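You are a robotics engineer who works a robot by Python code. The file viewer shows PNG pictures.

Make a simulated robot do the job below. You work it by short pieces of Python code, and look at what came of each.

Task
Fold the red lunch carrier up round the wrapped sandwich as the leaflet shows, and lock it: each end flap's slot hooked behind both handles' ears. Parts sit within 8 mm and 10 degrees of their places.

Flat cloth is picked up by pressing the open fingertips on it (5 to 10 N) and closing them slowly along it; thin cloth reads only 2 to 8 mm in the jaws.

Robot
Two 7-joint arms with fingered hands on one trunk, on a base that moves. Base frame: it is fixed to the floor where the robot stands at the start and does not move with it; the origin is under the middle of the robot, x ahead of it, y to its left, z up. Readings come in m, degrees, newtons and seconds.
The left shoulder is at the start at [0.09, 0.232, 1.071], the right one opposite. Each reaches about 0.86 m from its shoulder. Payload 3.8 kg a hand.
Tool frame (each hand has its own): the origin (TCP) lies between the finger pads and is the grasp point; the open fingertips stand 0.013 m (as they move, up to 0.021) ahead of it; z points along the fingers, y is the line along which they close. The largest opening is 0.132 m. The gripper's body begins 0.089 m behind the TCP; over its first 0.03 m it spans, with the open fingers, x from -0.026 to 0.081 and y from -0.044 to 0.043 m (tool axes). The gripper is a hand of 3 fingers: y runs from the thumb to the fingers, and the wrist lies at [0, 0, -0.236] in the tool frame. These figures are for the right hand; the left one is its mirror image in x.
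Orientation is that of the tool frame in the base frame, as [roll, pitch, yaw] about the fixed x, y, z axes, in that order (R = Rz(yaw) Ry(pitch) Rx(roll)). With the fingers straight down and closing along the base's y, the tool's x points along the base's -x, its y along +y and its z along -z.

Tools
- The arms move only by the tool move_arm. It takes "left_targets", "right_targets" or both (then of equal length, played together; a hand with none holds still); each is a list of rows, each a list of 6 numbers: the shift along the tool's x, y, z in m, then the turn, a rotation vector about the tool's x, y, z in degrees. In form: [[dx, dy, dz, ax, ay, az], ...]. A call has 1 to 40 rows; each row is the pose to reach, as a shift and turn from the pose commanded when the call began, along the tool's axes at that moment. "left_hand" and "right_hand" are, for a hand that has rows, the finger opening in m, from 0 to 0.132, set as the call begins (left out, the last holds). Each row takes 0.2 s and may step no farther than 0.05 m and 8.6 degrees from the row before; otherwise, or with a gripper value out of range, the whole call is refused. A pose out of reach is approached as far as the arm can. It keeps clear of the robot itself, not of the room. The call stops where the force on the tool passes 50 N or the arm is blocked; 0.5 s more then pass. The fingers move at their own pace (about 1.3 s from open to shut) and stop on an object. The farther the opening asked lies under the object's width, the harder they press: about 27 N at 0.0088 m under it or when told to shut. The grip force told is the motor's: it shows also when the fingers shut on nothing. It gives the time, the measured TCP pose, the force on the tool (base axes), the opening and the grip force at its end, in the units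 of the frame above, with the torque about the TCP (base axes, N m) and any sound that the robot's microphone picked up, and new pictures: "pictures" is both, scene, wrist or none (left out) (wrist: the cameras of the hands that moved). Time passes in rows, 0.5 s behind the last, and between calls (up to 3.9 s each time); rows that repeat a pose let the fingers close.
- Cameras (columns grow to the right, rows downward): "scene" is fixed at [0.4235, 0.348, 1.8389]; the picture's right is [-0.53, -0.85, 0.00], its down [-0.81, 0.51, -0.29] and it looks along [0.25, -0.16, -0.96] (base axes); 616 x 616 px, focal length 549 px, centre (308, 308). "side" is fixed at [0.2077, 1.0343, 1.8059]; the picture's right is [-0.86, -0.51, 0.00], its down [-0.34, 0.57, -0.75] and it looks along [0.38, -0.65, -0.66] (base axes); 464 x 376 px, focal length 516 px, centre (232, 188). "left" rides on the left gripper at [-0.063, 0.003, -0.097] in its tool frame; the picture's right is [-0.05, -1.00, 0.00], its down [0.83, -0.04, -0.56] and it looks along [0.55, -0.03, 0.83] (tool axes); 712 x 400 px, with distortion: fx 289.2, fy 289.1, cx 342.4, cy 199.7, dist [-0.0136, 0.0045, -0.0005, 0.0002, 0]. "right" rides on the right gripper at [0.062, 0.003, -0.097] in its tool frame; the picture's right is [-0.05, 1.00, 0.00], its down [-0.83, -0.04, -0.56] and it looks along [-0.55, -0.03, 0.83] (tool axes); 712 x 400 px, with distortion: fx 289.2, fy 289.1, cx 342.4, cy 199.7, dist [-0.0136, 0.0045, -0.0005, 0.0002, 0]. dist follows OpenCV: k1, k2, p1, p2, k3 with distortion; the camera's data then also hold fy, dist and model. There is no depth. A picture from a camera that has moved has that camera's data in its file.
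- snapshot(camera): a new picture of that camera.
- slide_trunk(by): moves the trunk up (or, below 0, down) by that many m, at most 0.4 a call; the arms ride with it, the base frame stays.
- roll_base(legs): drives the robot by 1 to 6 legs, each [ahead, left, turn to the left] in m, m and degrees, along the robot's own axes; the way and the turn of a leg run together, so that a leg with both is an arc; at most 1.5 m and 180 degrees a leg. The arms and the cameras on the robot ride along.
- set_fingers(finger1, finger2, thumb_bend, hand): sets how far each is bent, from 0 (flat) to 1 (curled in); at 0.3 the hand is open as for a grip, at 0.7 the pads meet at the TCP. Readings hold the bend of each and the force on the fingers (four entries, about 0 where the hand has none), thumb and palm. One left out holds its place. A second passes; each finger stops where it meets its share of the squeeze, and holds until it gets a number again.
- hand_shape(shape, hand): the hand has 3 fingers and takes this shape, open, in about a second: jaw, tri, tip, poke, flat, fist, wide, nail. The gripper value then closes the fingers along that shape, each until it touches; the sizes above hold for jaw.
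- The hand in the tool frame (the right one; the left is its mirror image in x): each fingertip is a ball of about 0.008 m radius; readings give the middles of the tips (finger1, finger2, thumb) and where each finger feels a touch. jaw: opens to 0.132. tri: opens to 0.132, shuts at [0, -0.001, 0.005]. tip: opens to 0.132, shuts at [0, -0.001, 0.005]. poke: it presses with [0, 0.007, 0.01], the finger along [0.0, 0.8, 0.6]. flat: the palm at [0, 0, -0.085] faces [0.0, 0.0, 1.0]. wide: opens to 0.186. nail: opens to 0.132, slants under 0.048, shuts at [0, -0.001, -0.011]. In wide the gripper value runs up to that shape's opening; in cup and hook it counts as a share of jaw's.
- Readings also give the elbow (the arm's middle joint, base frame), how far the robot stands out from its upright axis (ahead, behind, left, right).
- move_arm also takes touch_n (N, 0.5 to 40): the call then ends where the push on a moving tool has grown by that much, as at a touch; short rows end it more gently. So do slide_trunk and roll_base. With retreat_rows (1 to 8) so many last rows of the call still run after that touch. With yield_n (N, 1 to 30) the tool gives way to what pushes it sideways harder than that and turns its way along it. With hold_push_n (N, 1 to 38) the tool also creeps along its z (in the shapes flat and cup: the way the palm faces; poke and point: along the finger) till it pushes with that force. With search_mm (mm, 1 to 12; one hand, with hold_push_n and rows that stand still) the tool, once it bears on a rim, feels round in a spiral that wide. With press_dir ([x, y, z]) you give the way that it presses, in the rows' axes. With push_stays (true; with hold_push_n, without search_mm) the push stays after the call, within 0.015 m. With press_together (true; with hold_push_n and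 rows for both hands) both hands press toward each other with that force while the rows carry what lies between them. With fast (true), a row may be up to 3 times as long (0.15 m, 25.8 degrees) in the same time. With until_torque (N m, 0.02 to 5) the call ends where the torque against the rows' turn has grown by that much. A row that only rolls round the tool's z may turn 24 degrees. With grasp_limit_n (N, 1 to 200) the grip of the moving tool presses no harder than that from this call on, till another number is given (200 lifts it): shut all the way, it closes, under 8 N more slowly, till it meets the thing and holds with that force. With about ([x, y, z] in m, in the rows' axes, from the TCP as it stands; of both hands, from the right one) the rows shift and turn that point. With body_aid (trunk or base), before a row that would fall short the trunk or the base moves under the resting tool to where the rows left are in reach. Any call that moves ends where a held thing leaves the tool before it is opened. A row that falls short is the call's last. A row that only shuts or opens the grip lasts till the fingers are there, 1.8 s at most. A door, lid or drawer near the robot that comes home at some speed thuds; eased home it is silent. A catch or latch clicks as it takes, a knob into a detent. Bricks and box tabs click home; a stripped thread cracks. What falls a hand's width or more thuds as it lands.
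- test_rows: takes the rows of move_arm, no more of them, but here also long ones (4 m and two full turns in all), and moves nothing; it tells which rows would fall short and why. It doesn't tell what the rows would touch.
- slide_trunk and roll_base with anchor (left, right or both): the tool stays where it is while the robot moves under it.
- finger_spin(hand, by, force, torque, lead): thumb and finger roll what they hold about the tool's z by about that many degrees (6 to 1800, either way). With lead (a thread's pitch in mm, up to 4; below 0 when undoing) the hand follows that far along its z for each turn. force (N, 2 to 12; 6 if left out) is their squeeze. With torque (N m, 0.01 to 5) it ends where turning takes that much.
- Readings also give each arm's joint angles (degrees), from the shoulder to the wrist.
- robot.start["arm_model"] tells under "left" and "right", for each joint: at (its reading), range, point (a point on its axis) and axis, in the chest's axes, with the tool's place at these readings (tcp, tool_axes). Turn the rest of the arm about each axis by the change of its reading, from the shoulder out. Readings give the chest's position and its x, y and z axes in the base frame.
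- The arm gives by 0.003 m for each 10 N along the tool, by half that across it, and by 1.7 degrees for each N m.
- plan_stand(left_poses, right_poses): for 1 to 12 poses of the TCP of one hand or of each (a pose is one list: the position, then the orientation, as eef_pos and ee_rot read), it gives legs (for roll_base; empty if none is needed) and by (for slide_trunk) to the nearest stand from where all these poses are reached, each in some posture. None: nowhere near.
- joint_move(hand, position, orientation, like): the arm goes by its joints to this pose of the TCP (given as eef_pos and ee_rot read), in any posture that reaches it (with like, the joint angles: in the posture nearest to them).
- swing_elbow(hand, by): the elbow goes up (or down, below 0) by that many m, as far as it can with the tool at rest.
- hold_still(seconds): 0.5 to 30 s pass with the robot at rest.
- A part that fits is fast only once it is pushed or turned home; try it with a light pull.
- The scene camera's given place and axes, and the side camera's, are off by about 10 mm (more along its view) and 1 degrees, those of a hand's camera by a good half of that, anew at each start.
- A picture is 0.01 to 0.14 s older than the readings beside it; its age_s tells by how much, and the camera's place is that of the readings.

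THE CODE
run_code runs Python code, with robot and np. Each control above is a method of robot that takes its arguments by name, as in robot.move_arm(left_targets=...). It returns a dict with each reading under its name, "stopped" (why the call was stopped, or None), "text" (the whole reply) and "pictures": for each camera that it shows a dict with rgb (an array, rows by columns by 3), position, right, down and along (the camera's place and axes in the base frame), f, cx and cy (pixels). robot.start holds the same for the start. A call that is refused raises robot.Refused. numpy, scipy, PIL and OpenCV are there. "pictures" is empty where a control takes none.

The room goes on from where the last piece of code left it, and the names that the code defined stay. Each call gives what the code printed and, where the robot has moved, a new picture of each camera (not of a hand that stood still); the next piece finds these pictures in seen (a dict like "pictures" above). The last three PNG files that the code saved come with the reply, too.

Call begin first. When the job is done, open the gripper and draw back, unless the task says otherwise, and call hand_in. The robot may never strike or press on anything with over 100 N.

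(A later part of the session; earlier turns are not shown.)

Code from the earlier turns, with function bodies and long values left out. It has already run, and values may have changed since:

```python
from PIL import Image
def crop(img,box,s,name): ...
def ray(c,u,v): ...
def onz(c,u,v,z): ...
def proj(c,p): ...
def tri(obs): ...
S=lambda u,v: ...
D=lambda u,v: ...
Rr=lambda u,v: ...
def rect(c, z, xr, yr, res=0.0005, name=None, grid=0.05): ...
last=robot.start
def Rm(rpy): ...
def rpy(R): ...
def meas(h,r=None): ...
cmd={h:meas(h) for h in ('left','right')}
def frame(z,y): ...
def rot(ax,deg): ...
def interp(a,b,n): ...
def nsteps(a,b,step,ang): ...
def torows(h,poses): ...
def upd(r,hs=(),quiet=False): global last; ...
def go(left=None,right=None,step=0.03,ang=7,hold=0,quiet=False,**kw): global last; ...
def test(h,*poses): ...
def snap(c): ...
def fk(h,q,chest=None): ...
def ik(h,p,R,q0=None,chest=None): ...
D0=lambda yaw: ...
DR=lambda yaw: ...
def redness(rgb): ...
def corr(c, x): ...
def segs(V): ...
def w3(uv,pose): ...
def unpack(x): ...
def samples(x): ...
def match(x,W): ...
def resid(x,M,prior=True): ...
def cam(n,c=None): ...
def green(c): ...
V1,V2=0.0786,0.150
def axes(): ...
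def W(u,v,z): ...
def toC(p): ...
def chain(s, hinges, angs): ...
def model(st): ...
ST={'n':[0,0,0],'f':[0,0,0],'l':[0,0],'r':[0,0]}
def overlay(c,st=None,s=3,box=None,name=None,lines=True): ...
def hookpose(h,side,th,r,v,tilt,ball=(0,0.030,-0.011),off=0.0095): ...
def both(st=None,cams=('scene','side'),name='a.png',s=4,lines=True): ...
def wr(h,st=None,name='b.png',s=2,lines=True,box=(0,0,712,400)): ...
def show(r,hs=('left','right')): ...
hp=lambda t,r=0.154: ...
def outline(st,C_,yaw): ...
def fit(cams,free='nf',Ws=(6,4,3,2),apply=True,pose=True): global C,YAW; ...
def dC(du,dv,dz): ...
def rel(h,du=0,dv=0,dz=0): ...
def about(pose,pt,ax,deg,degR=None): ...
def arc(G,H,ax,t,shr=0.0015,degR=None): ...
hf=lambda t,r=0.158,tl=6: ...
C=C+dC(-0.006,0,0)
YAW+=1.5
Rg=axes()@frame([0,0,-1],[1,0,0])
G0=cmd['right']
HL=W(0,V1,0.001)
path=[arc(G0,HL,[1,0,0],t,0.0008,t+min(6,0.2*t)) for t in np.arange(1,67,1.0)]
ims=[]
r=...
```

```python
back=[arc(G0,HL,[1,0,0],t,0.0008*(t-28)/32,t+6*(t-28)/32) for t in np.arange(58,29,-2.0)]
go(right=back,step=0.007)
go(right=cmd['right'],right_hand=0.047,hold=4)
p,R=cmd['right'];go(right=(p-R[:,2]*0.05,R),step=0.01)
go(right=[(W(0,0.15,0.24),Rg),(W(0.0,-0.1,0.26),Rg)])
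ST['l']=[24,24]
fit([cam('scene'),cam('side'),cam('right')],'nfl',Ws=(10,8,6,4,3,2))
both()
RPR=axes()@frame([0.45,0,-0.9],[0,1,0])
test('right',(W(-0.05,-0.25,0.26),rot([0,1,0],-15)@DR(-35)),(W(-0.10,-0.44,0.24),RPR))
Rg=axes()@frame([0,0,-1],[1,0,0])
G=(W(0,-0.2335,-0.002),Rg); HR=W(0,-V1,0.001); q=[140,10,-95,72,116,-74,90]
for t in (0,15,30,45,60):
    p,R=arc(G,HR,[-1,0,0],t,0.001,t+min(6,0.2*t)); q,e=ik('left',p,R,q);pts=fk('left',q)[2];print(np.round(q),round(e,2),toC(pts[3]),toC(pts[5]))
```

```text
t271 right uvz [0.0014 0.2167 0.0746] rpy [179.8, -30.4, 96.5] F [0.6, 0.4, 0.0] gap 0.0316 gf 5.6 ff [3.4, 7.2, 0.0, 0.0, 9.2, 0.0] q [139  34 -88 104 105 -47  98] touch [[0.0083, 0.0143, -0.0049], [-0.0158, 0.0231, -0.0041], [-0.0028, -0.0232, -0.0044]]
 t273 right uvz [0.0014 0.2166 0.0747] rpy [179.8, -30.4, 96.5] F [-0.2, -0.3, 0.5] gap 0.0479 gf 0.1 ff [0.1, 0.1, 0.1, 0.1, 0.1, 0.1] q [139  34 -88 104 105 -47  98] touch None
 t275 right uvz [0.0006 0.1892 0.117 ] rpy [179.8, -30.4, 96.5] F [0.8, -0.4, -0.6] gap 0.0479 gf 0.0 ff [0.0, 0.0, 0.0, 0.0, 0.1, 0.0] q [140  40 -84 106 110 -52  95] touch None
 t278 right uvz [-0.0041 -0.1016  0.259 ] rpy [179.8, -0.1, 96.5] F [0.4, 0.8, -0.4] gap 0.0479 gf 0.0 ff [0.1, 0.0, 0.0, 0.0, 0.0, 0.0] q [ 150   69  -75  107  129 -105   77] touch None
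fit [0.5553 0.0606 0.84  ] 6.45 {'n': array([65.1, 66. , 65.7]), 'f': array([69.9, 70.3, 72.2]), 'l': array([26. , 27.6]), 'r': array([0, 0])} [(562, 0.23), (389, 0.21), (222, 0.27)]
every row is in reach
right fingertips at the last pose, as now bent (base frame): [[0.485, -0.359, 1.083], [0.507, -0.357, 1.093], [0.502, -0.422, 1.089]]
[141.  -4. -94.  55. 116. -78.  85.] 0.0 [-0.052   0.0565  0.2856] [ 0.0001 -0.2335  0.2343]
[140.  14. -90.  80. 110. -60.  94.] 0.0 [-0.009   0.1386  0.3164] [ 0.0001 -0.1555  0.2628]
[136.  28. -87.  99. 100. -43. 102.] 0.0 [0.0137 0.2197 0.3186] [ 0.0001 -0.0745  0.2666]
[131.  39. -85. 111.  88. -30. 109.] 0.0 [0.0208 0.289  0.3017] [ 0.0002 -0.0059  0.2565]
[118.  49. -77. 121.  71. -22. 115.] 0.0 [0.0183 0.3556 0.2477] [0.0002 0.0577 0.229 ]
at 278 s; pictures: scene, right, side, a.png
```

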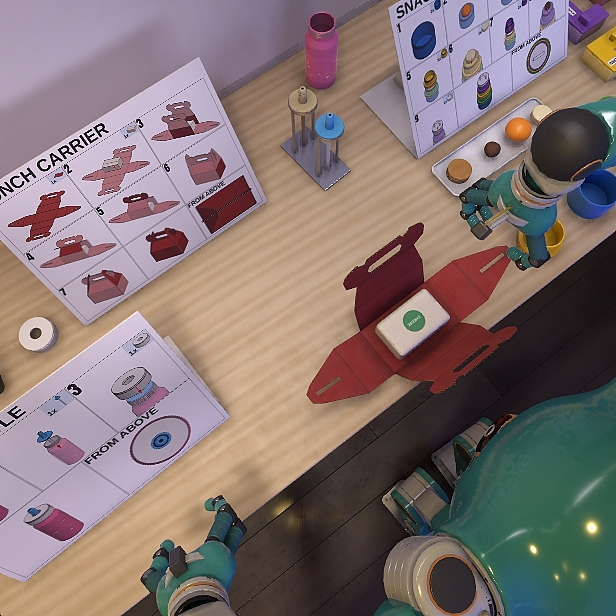

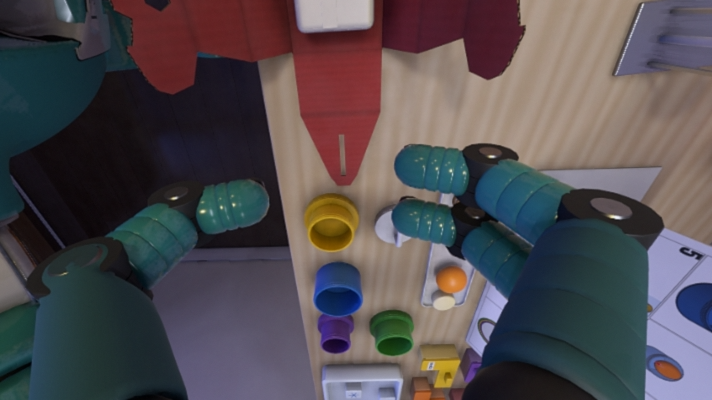

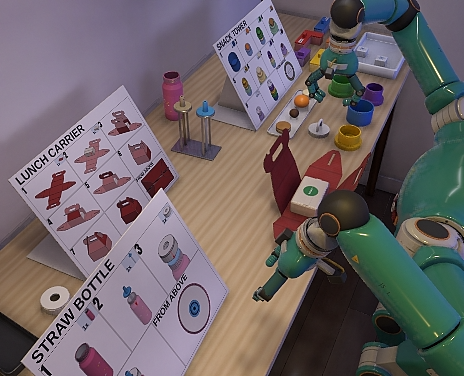

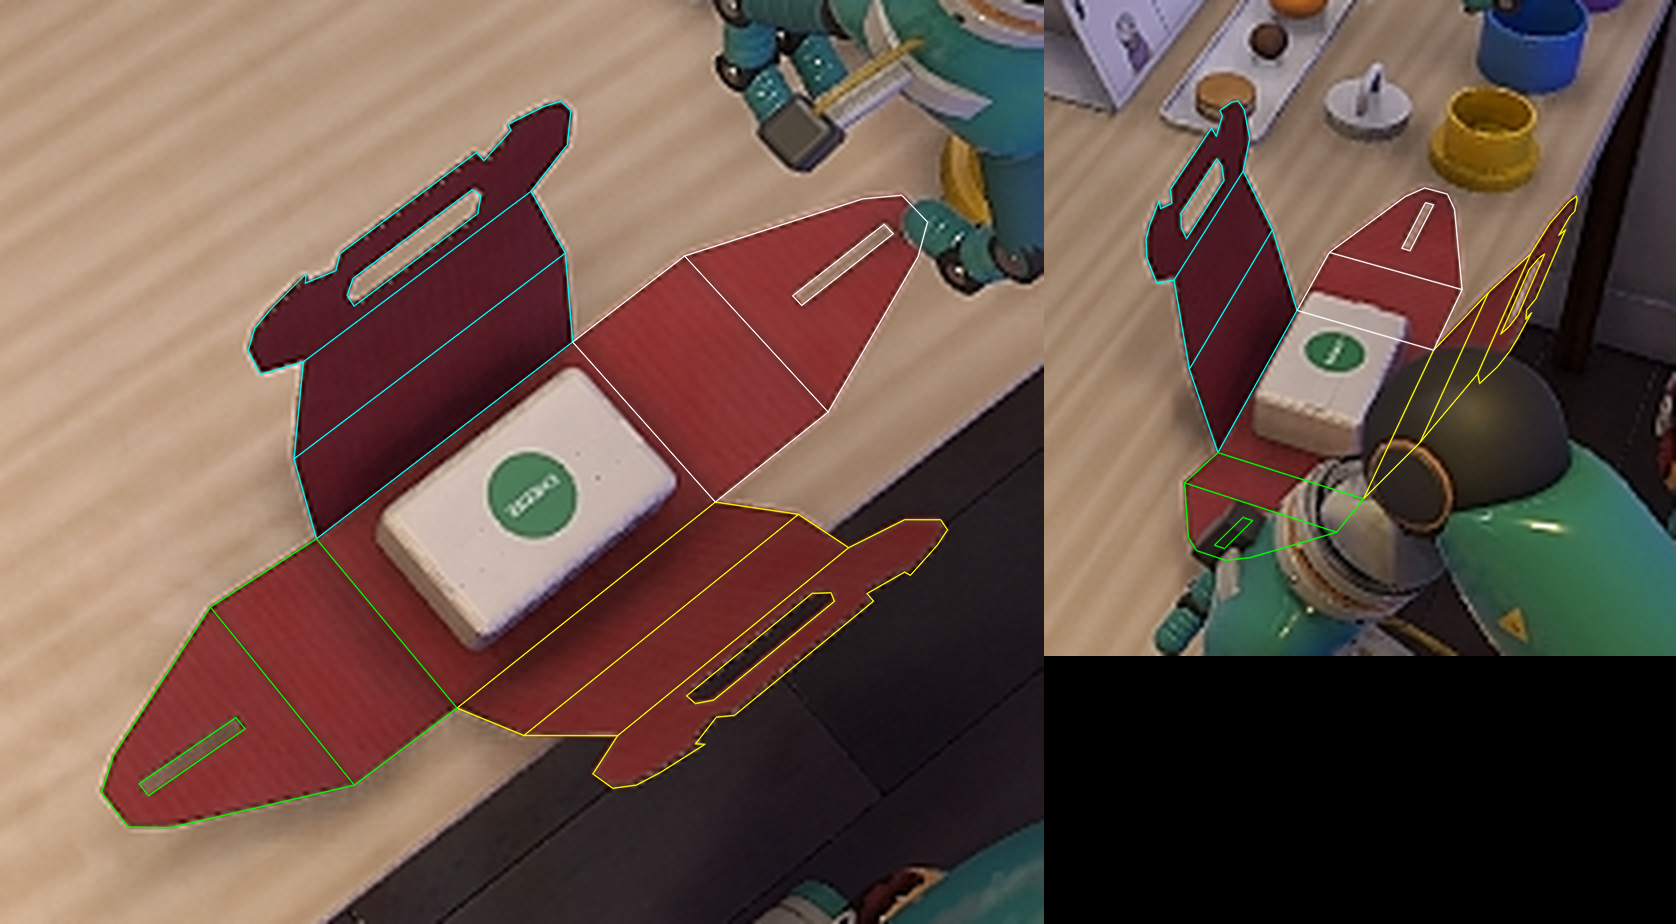

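```python
go(right=[(W(-0.05,-0.25,0.26),rot([0,1,0],-15)@DR(-35)),(W(-0.10,-0.42,0.24),RPR)])
r=robot.roll_base(legs=[[0.0,-0.04,0]]);upd(r,['left','right'],quiet=True);print(r['robot x, y, heading'])
upd(robot.hand_shape(shape='nail',hand='left'),quiet=True)
way=[(W(-0.04,0.28,0.26),rot([0,1,0],-15)@D0(35)),(W(0,0.1,0.25),Rg),(W(0.002,-0.234,0.2),Rg),(W(0.002,-0.234,0.08),Rg)]
test('left',*way)
go(left=way,left_hand=0.047)
print(toC(last['left_elbow']),last['left_fingertips'])
fit([cam('scene'),cam('side'),cam('left')],'nfl',apply=False)
wr('left')
```

```text
t281 right uvz [-0.1006 -0.4206  0.238 ] rpy [180.0, 26.8, -173.6] F [-0.5, -0.2, -0.3] gap 0.0479 gf 0.0 ff [0.0, 0.0, 0.0, 0.0, 0.0, 0.1] q [ 144  141  -65  128  116 -105  -67] touch None
[0.1724, 0.0117, 5.4]
every row is in reach
left fingertips at the last pose, as now bent (base frame): [[0.656, -0.174, 0.912], [0.652, -0.15, 0.912], [0.512, -0.178, 0.913]]
 t290 left uvz [ 0.0029 -0.2327  0.0784] rpy [179.8, -0.1, 96.4] F [-0.7, 0.3, 0.4] gap 0.0481 gf 0.1 ff [0.0, 0.0, 0.0, 0.0, 0.1, 0.0] q [142   8 -82  67 111 -87  89] touch None
[-0.0274  0.0634  0.3238] [[-0.012, 0.0308, -0.012], [0.0119, 0.0315, -0.011], [0.0001, -0.0333, -0.0116]]
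fit [0.5554 0.0598 0.84  ] 6.41 {'n': array([64.7, 65.9, 66.4]), 'f': array([68.5, 71.9, 72.3]), 'l': array([23.8, 28.4]), 'r': array([0, 0])} [(399, 0.23), (338, 0.24), (190, 0.27)]
at 290 s; pictures: scene, right, left, side, b.png
```

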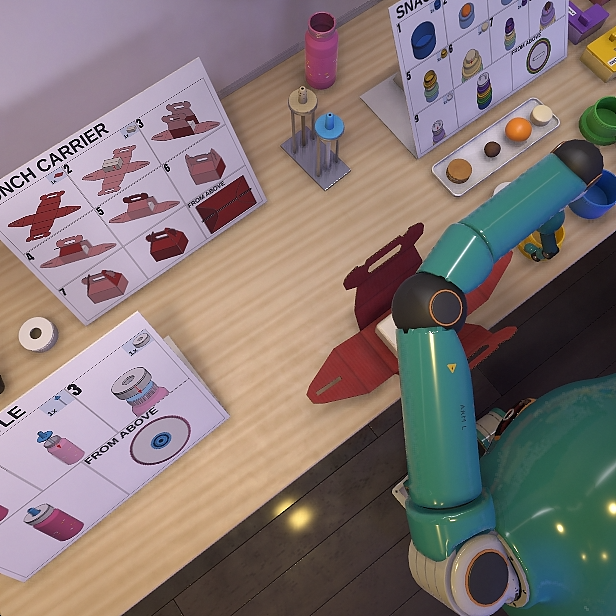

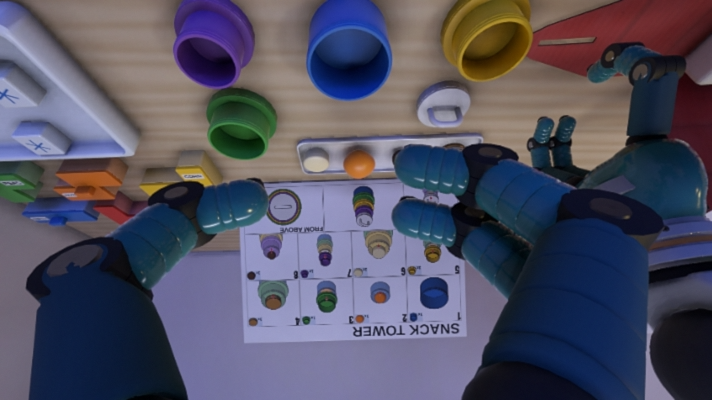

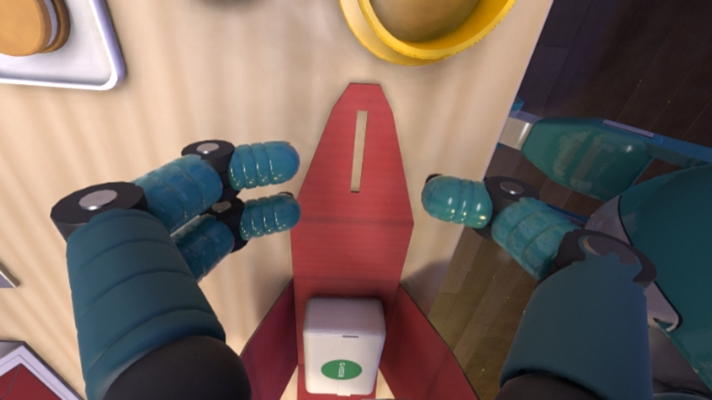

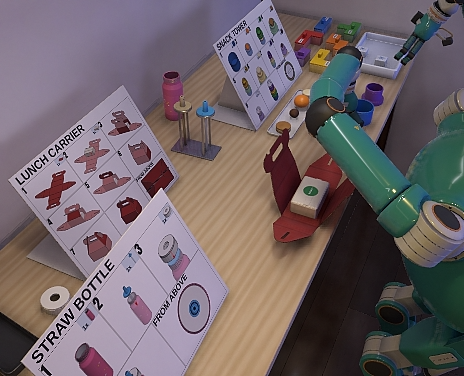

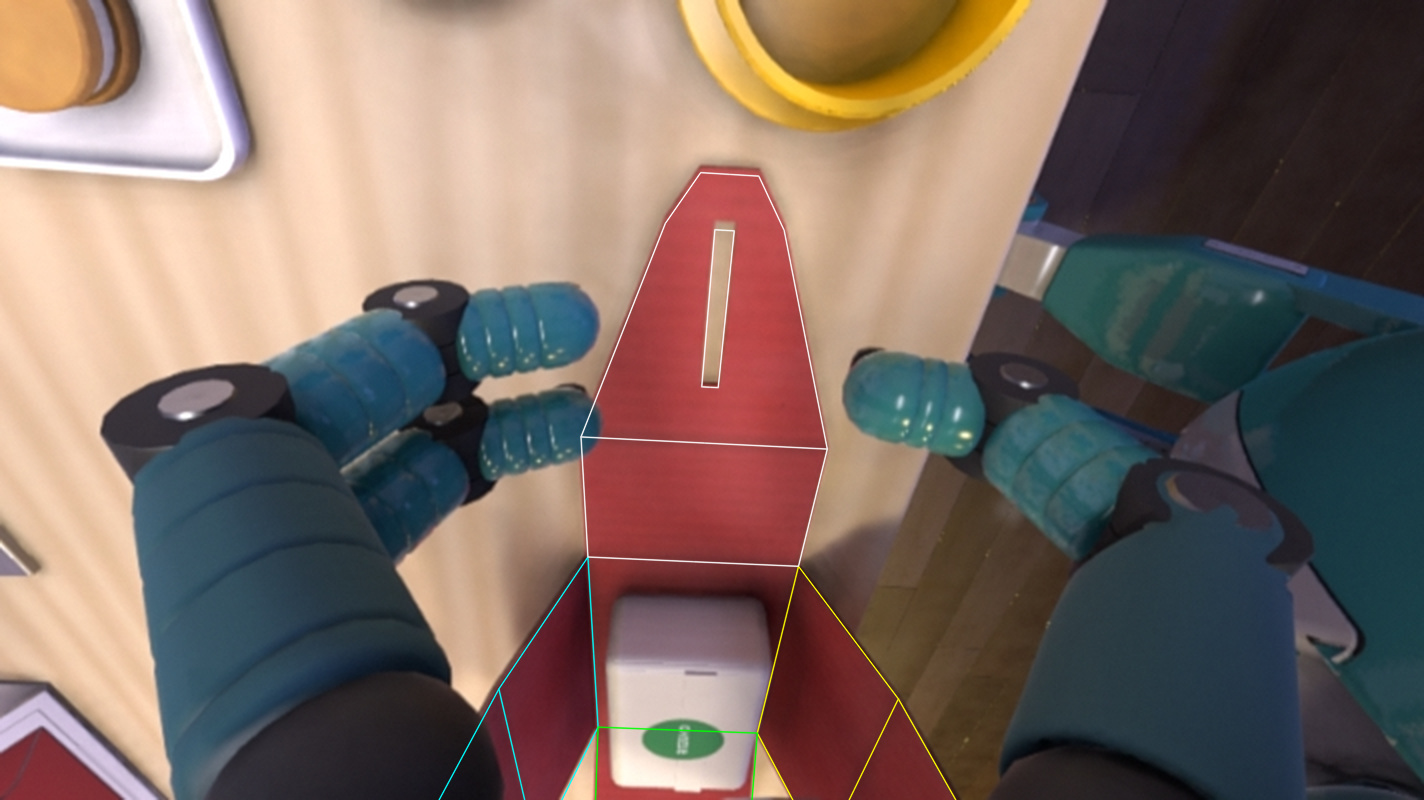

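```python
go(left=(W(0.002,-0.235,0.007),Rg),step=0.01,hold=2)
wr('left',name='b.png');print(toC(last['left_elbow']))
r=go(left=(W(0.002,-0.235,-0.006),Rg),step=0.0015,touch_n=2.5)
r=go(left=cmd['left'],hold=6,hold_push_n=4)
r=go(left=cmd['left'],hold=8,left_hand=0.0,grasp_limit_n=10,hold_push_n=4);print(r['left_fingertips'])
wr('left',name='a.png')
```

```text
t292 left uvz [ 0.002  -0.232   0.0056] rpy [179.9, -0.1, 96.4] F [-0.7, 0.2, 0.2] gap 0.0481 gf 0.0 ff [0.1, 0.1, 0.0, 0.1, 0.0, 0.0] q [136   6 -86  70 106 -81  92] touch None
[-0.0167  0.0632  0.2823]
STOPPED: stopped in row 8 (left hand): the force on the tool changed by as much as was asked; the commanded pose now lies on the row's line, as far along as the tool got
 t295 left uvz [ 0.0035 -0.2342 -0.0018] rpy [179.8, -0.1, 96.4] F [-0.4, 0.7, 2.5] gap 0.0476 gf 0.0 ff [0.7, 1.4, 0.0, 0.0, 0.1, 0.0] q [136   5 -88  69 106 -80  92] touch [[-0.0123, 0.0287, -0.0019], [0.0108, 0.0275, -0.0016], None]
 t296 left uvz [ 0.004  -0.2338 -0.0017] rpy [179.7, -0.1, 96.4] F [-0.9, 0.1, 1.9] gap 0.0481 gf 0.1 ff [1.0, 1.7, 0.0, 0.1, 0.2, 0.1] q [136   5 -88  70 106 -80  92] touch [[-0.0119, 0.0276, -0.0014], [0.0119, 0.0271, -0.002], None]
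 t299 left uvz [ 0.0039 -0.2338 -0.0023] rpy [180.0, -0.1, 96.5] F [0.9, -0.4, 2.5] gap 0.0348 gf 5.4 ff [2.5, 5.0, 0.1, 0.0, 6.7, 0.1] q [136   5 -88  69 106 -80  92] touch [[-0.0073, 0.0168, -0.004], [0.0132, 0.0242, -0.0041], [0.0018, -0.0239, -0.0048]]
[[-0.0124, 0.0193, -0.0112], [0.0124, 0.0281, -0.0108], [0.0001, -0.0284, -0.0125]]
at 299 s; pictures: scene, left, side, b.png, a.png
```

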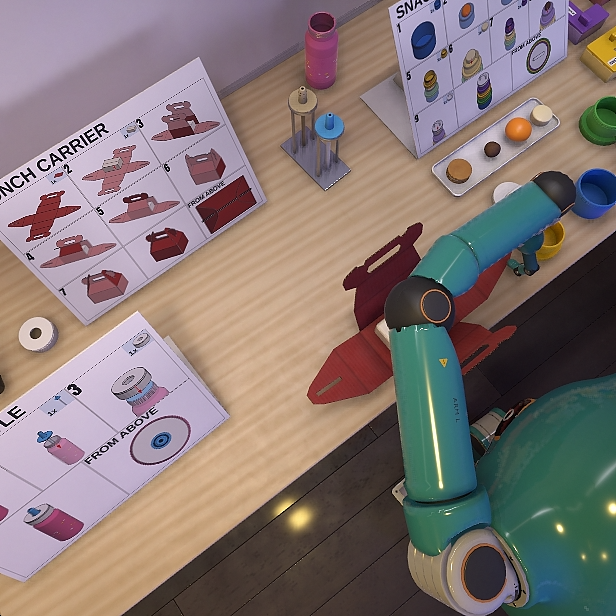

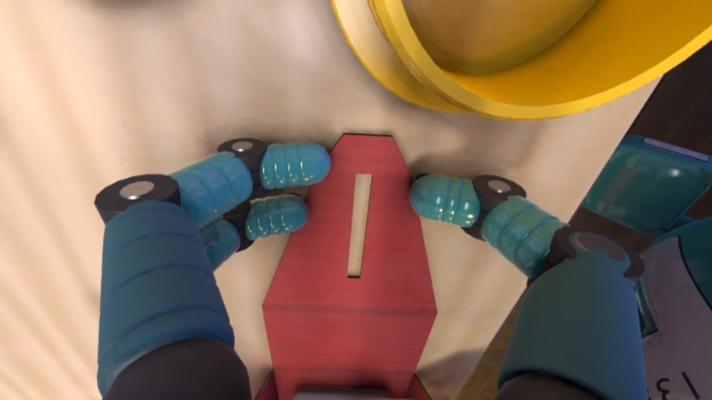

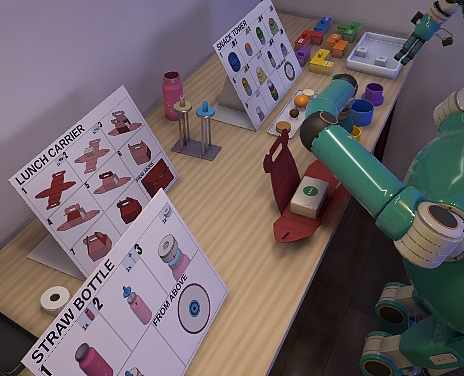

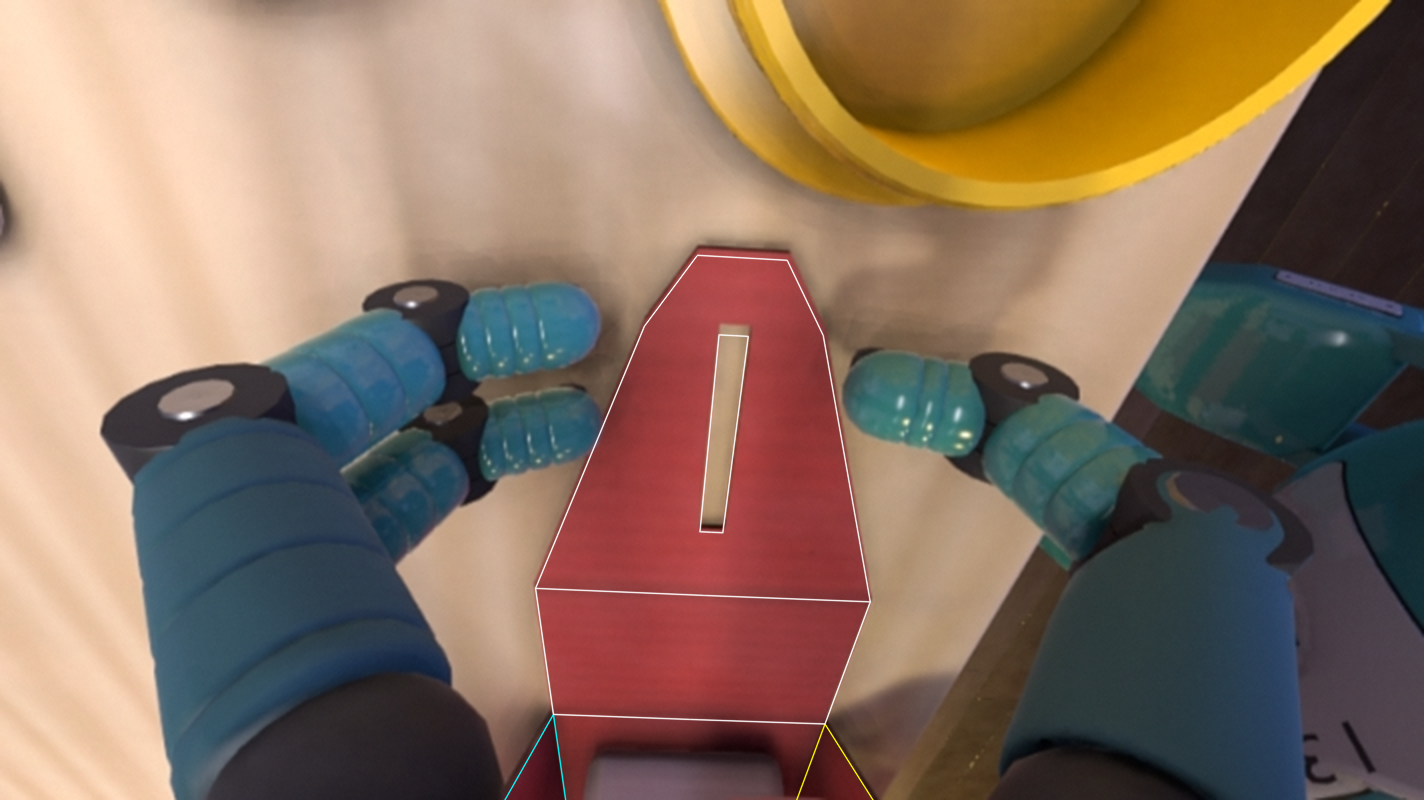

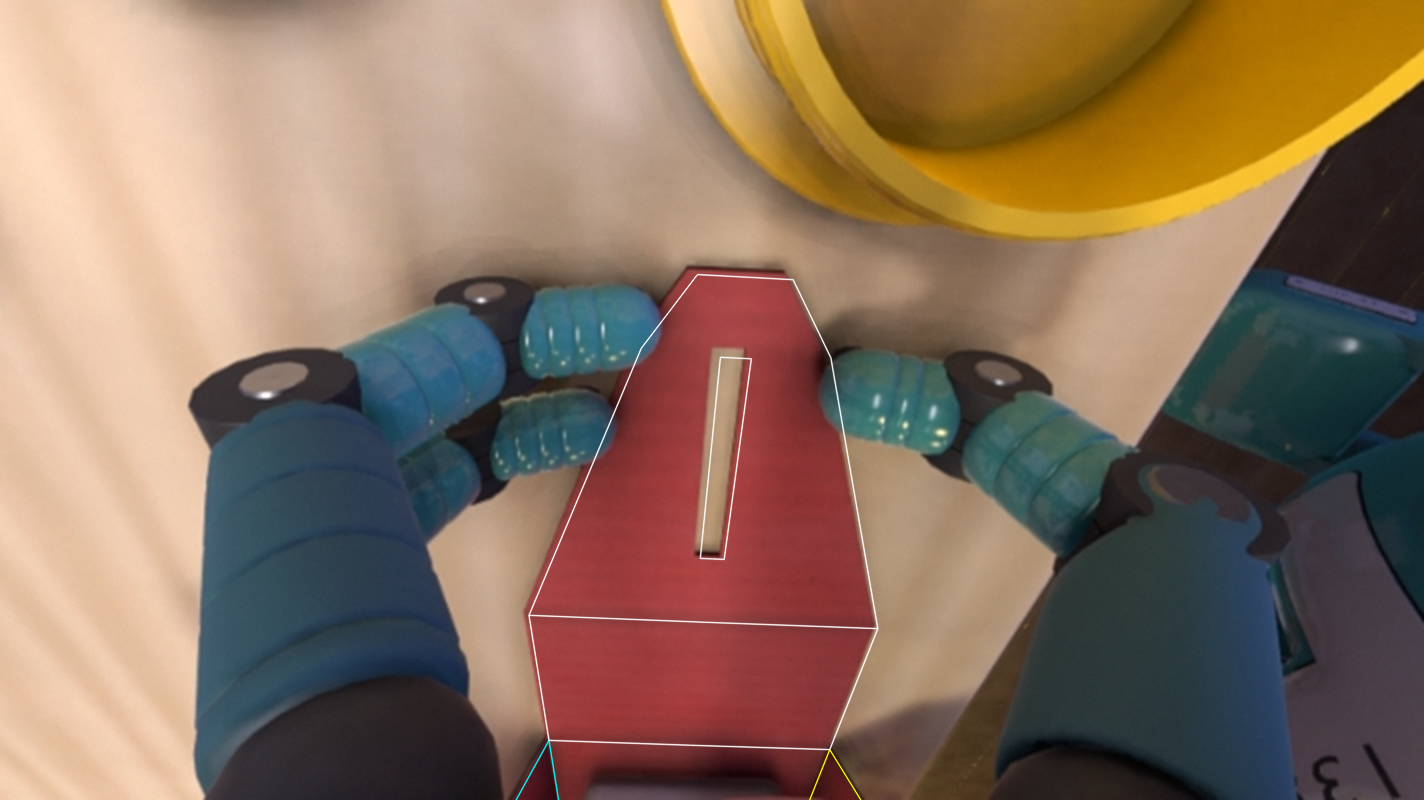

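```python
G0=cmd['left'];HR=W(0,-V1-0.001,0.001)
path=[arc(G0,HR,[-1,0,0],t,0.0008,t+min(6,0.2*t)) for t in np.arange(1,67,1.0)]
ok=True
for i in range(0,60,10):
    r=go(left=path[i:i+10],step=0.007); print(toC(r['left_elbow']))
    if r['stopped']: ok=False;break
if ok:
    back=[arc(G0,HR,[-1,0,0],t,0.0008*(t-28)/32,t+6*(t-28)/32) for t in np.arange(58,29,-2.0)]
    go(left=back,step=0.007)
    go(left=cmd['left'],left_hand=0.047,hold=4)
    p,R=cmd['left'];go(left=(p-R[:,2]*0.05,R),step=0.01)
    go(left=[(W(0,-0.15,0.24),Rg),(W(0.0,0.1,0.26),Rg),(W(-0.04,0.28,0.24),rot([0,1,0],-15)@D0(20))])
    ST['r']=[26,27]
    fit([cam('scene'),cam('side')],'nflr',Ws=(8,6,4,3,2))
    both()
```

```text
t301 left uvz [ 0.0031 -0.2304  0.0235] rpy [179.9, 11.8, 96.4] F [-0.1, 0.6, 0.0] gap 0.0342 gf 5.0 ff [2.7, 4.5, 0.1, 0.0, 6.5, 0.0] q [134  16 -84  84 102 -70  96] touch [[-0.0062, 0.016, -0.0041], [0.0144, 0.0234, -0.0034], [0.0024, -0.0229, -0.0053]]
[0.0044 0.1143 0.2887]
 t304 left uvz [ 0.0016 -0.2241  0.049 ] rpy [179.8, 23.7, 96.4] F [0.5, 0.4, -0.2] gap 0.0339 gf 5.2 ff [2.9, 5.0, 0.0, 0.0, 7.4, 0.1] q [132  25 -82  96  99 -60 100] touch [[-0.007, 0.0157, -0.004], [0.0139, 0.0245, -0.0046], [0.0031, -0.023, -0.0049]]
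[0.0163 0.1683 0.29  ]
 t306 left uvz [ 0.0028 -0.2125  0.0728] rpy [179.9, 35.8, 96.6] F [0.1, -0.1, -0.2] gap 0.0339 gf 4.3 ff [3.3, 4.8, 0.0, 0.1, 7.6, 0.0] q [128  34 -78 106  93 -51 103] touch [[-0.0069, 0.0165, -0.004], [0.0139, 0.0239, -0.0048], [0.0034, -0.0233, -0.0059]]
[0.0242 0.2258 0.2777]
 t308 left uvz [ 0.0034 -0.1988  0.0961] rpy [179.9, 45.8, 96.5] F [-0.5, 0.3, -1.3] gap 0.0339 gf 4.7 ff [3.3, 4.9, 0.0, 0.1, 7.7, 0.1] q [124  42 -76 113  89 -43 104] touch [[-0.0067, 0.016, -0.004], [0.0137, 0.0244, -0.0047], [0.0029, -0.0232, -0.0045]]
[0.025  0.2692 0.2688]
 t311 left uvz [ 0.0038 -0.1811  0.1159] rpy [179.8, 55.9, 96.4] F [0.5, 0.0, -0.8] gap 0.034 gf 5.1 ff [3.3, 5.1, 0.1, 0.0, 9.0, 0.0] q [118  49 -73 120  83 -35 106] touch [[-0.0068, 0.0162, -0.0041], [0.0144, 0.0239, -0.0048], [0.0034, -0.0224, -0.0033]]
[0.0172 0.3151 0.2491]
 t313 left uvz [ 0.0025 -0.1575  0.1302] rpy [-179.9, 65.7, 96.8] F [-0.3, -0.9, 0.3] gap 0.0337 gf 5.2 ff [3.5, 6.3, 0.1, 0.0, 9.6, 0.1] q [111  55 -70 125  80 -26 105] touch [[-0.008, 0.0164, -0.0033], [0.0144, 0.0238, -0.0045], [0.0045, -0.0229, -0.0035]]
[0.0067 0.3557 0.2228]
 t317 left uvz [ 0.0039 -0.2129  0.0723] rpy [-180.0, 30.0, 96.6] F [-1.1, -1.1, -0.1] gap 0.0337 gf 4.9 ff [3.1, 5.9, 0.1, 0.1, 11.5, 0.0] q [131  31 -79 102  98 -57 101] touch [[-0.0082, 0.0162, -0.0047], [0.0144, 0.024, -0.0055], [0.0043, -0.0228, -0.004]]
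 t318 left uvz [ 0.0035 -0.2128  0.0722] rpy [-179.9, 30.0, 96.6] F [-0.2, -0.1, 0.6] gap 0.0479 gf 0.0 ff [0.0, 0.0, 0.0, 0.0, 0.0, 0.0] q [131  31 -79 102  98 -57 101] touch None
 t320 left uvz [ 0.0026 -0.1882  0.1171] rpy [-179.9, 30.1, 96.6] F [-0.3, 0.5, 0.2] gap 0.0479 gf 0.0 ff [0.1, 0.0, 0.1, 0.1, 0.0, 0.1] q [135  37 -76 104 104 -60 100] touch None
 t326 left uvz [-0.0405  0.2812  0.2373] rpy [174.9, -14.1, 20.8] F [-0.3, 0.6, -0.8] gap 0.0479 gf 0.1 ff [0.1, 0.1, 0.0, 0.1, 0.0, 0.0] q [ 131  106  -48  128  125 -108  -13] touch None
fit [0.5551 0.0622 0.84  ] 6.96 {'n': array([64.9, 58.6, 73.6]), 'f': array([69.3, 70.8, 72. ]), 'l': array([24.2, 28.6]), 'r': array([24. , 27.7])} [(476, 0.22), (254, 0.23)]
at 326 s; pictures: scene, left, side, a.png
```

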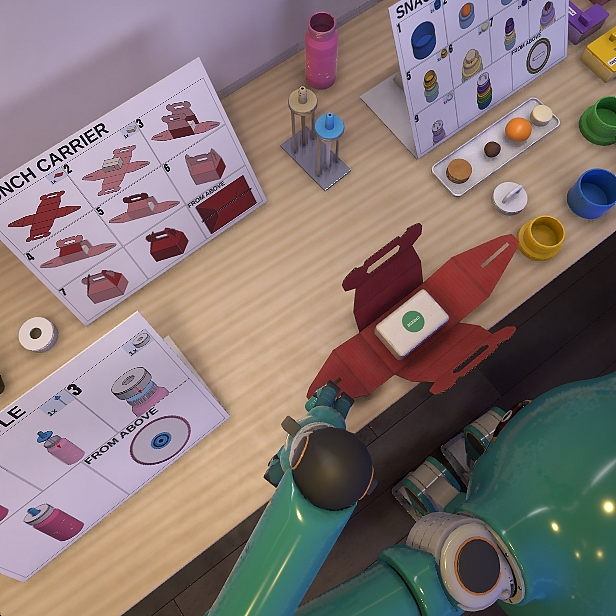

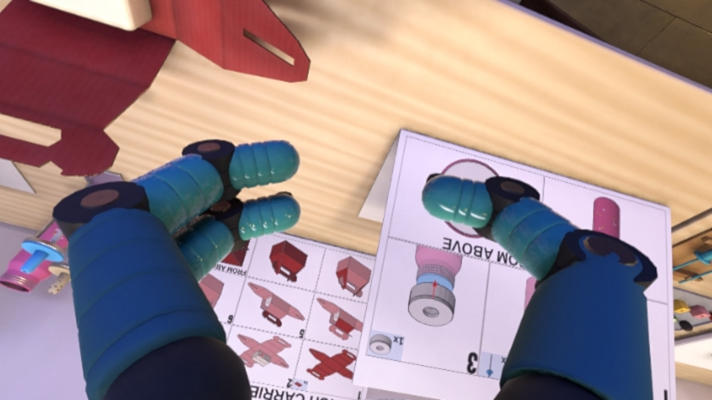

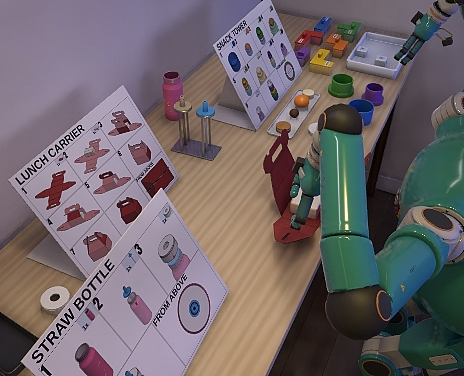

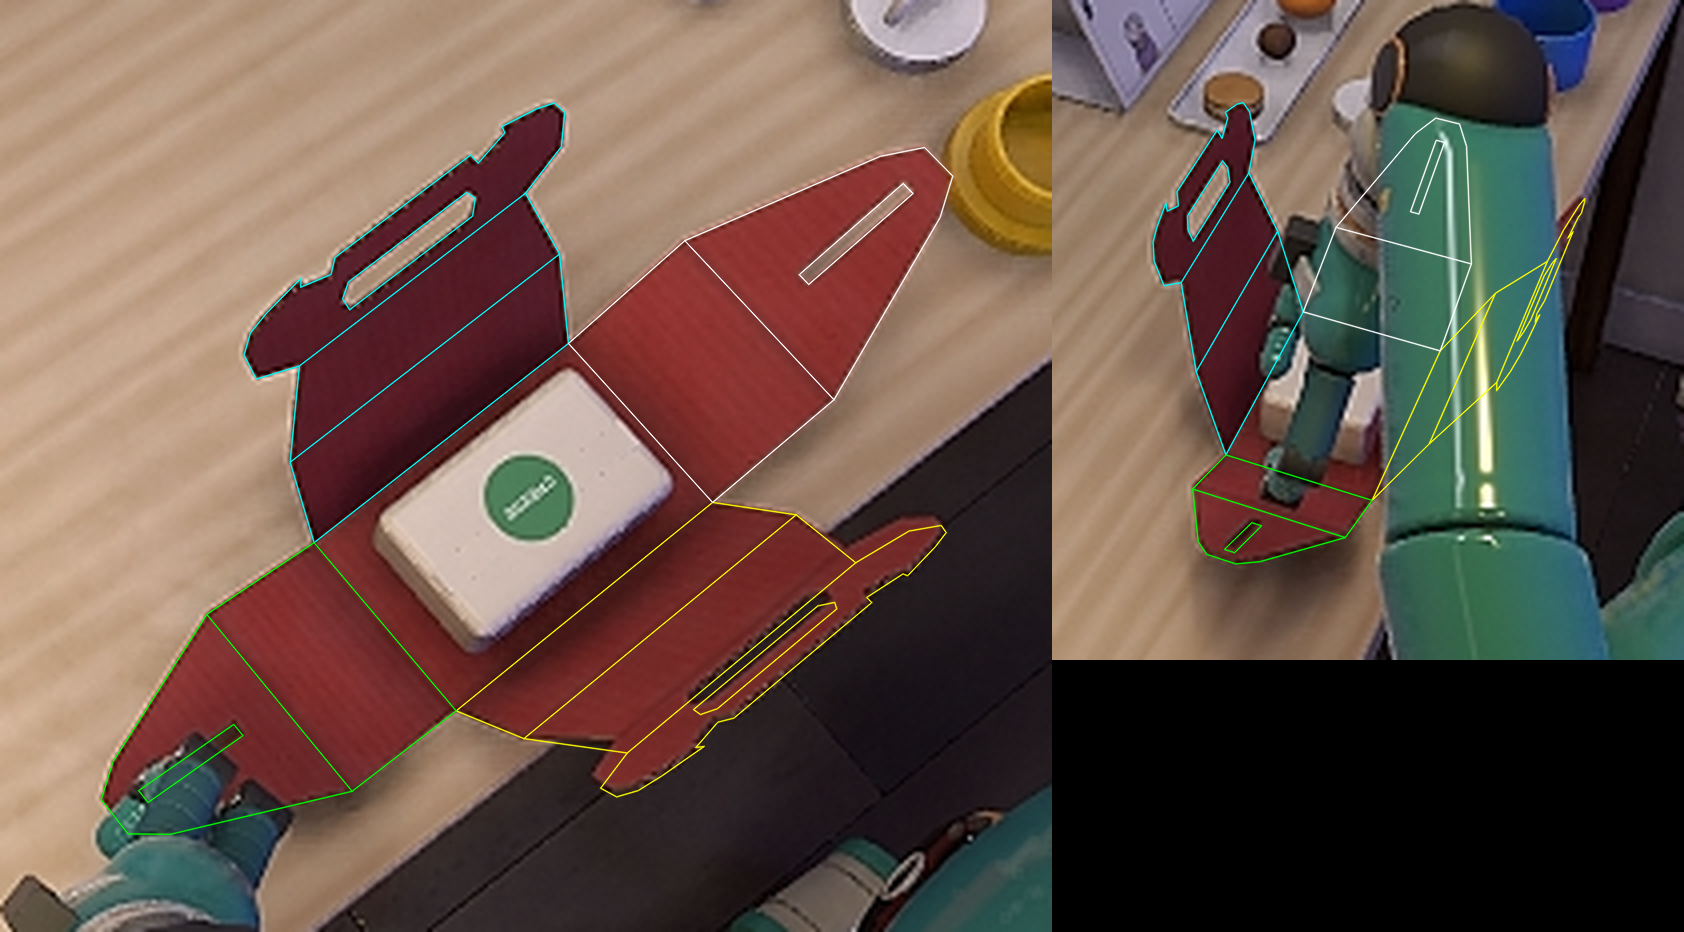

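```python
ST['n']=[65,66,66]
r=robot.roll_base(legs=[[-0.06,0,0]]);upd(r,['left','right'],quiet=True);print(r['robot x, y, heading'])
upd(robot.hand_shape(shape='wide',hand='right'),quiet=True)
RH=axes()@frame([0,0,-1],[-1,0,0])
go(right=[(W(-0.08,-0.25,0.26),rot([0,1,0],-10)@DR(45)),(W(-0.02,-0.15,0.26),RH)])
TIP={}
for g in (0.186,0.16,0.132,0.1,0.07,0.04,0.02,0.006):
    r=go(right=cmd['right'],right_hand=g,hold=4,grasp_limit_n=12,quiet=True);TIP[g]=np.array(r['right_fingertips']);print(g,r['right_finger_gap'],r['right_fingertips'])
go(right=cmd['right'],right_hand=0.186,hold=7)
fit([cam('scene'),cam('side'),cam('right')],'nflr',Ws=(4,3,2))
wr('right')
```

```text
[0.1123, 0.0015, 5.6]
 t332 right uvz [-0.0199 -0.15    0.2581] rpy [179.8, -0.2, -82.8] F [-0.1, 0.5, 0.0] gap 0.1859 gf 0.1 ff [0.1, 0.0, 0.1, 0.0, 0.1, 0.0] q [ 146   66  -70   98  124 -111 -109] touch None
0.186 0.1859 [[0.0111, 0.1024, -0.0117], [-0.012, 0.1019, -0.0122], [0.0001, -0.102, -0.0156]]
0.16 0.1594 [[0.0117, 0.0881, -0.004], [-0.0122, 0.0882, -0.0037], [-0.0007, -0.0887, -0.0045]]
0.132 0.1307 [[0.0121, 0.0743, 0.0064], [-0.0117, 0.0742, 0.0051], [-0.0005, -0.0753, 0.0036]]
0.1 0.0998 [[0.0122, 0.0577, 0.0051], [-0.0123, 0.0577, 0.0054], [-0.0004, -0.0601, 0.0037]]
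0.07 0.0696 [[0.0123, 0.0423, 0.0055], [-0.0127, 0.0436, 0.0049], [0.0005, -0.0438, 0.0049]]
0.04 0.0408 [[0.0118, 0.0285, 0.0061], [-0.0118, 0.0276, 0.0049], [0.0002, -0.0289, 0.0035]]
0.02 0.0185 [[0.0123, 0.0176, 0.0051], [-0.012, 0.018, 0.0045], [-0.0002, -0.019, 0.0042]]
0.006 0.0054 [[0.0129, 0.0111, 0.0064], [-0.0115, 0.0106, 0.005], [-0.0002, -0.0118, 0.0042]]
 t350 right uvz [-0.0205 -0.1504  0.2578] rpy [179.7, 0.1, -82.9] F [0.2, -0.1, -0.1] gap 0.186 gf 0.0 ff [0.1, 0.0, 0.0, 0.1, 0.1, 0.1] q [ 146   66  -70   98  124 -110 -109] touch None
fit [0.5551 0.0621 0.84  ] 6.97 {'n': array([64.2, 66.8, 66. ]), 'f': array([69.2, 70.7, 72. ]), 'l': array([24.2, 28.5]), 'r': array([24.4, 29.5])} [(567, 0.24), (336, 0.23), (553, 0.12)]
at 350 s; pictures: scene, right, left, side, b.png
```

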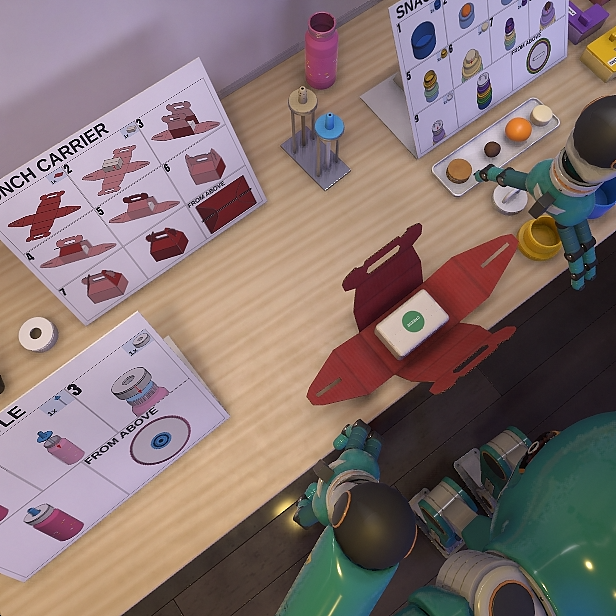

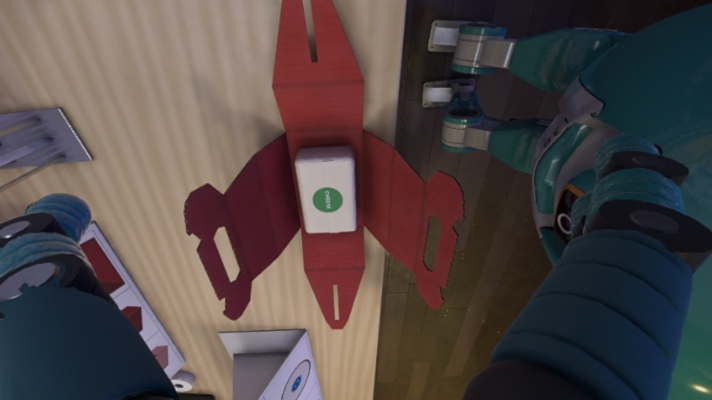

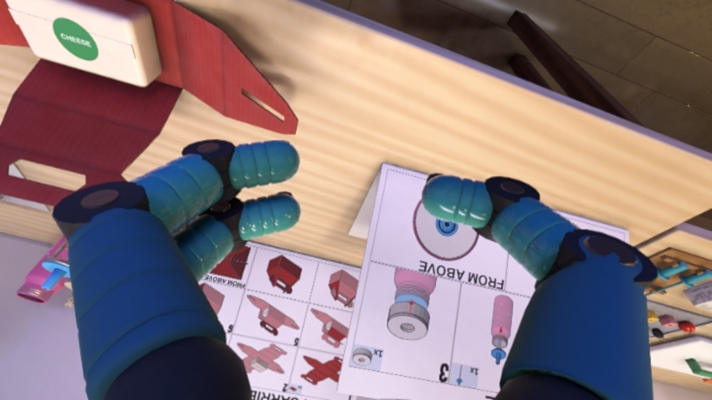

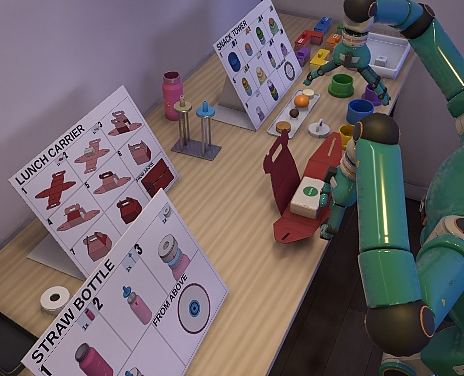

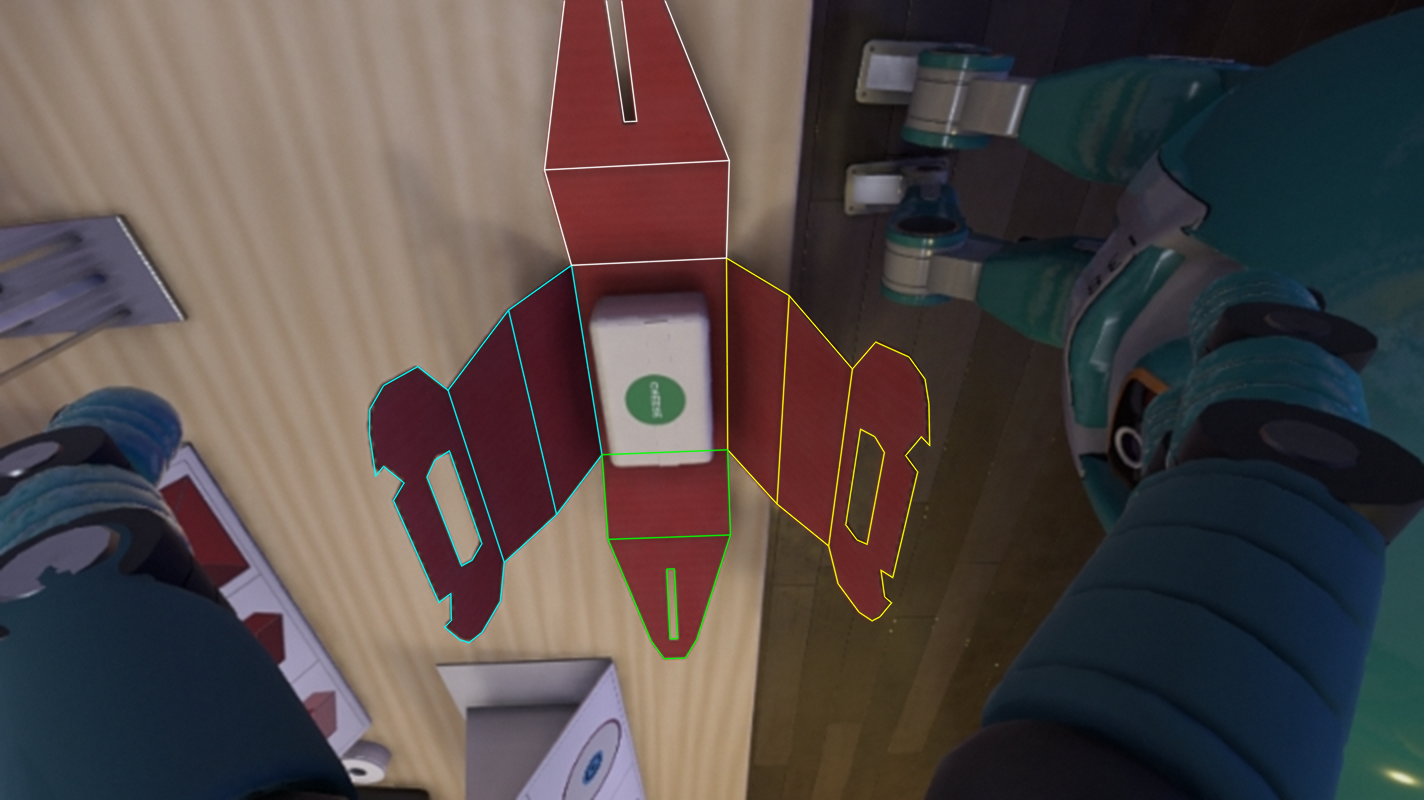

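```python
RH=axes()@frame([0,0,-1],[-1,0,0])
hw=lambda t,r,tl: hookpose('right',-1,t,r,-0.054,tl,ball=(0,0.102,-0.012))
go(right=[(W(-0.03,-0.054,0.24),RH),hw(62,0.215,15)])
go(right=[hw(60,0.165,15)],step=0.008)
go(right=[hw(t,0.162,15) for t in range(64,89,4)],step=0.008)
wr('right',{**ST,'n':[84,90,92]},name='a.png')
go(right=[hw(88,0.160,0)],step=0.008,ang=3)
wr('right',{**ST,'n':[84,90,92]})
```

```text
t352 right uvz [-0.0592 -0.0547  0.1998] rpy [-164.9, 0.1, -83.1] F [0.6, 0.0, -0.3] gap 0.186 gf 0.1 ff [0.0, 0.0, 0.0, 0.0, 0.1, 0.0] q [148  57 -72 118 113 -95 -86] touch None
 t354 right uvz [-0.0417 -0.055   0.1519] rpy [-165.0, 0.0, -83.0] F [0.3, -0.3, 0.0] gap 0.186 gf 0.0 ff [0.1, 0.0, 0.1, 0.0, 0.0, 0.0] q [144  56 -76 120 107 -90 -85] touch None
 t357 right uvz [ 0.0351 -0.0546  0.1756] rpy [-165.1, 0.0, -83.1] F [-0.3, 0.7, -0.1] gap 0.186 gf 0.1 ff [0.2, 0.1, 0.1, 0.1, 0.0, 0.0] q [142  54 -76 104 104 -94 -99] touch None
 t358 right uvz [ 0.0357 -0.0543  0.148 ] rpy [-179.9, 0.0, -82.9] F [0.6, -0.5, 0.6] gap 0.186 gf 0.0 ff [0.5, 0.0, 0.0, 0.1, 0.0, 0.0] q [ 138   50  -77   93  113  -97 -107] touch [[0.0097, 0.0794, -0.0314], None, None]
at 358 s; pictures: scene, right, side, a.png, b.png
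```

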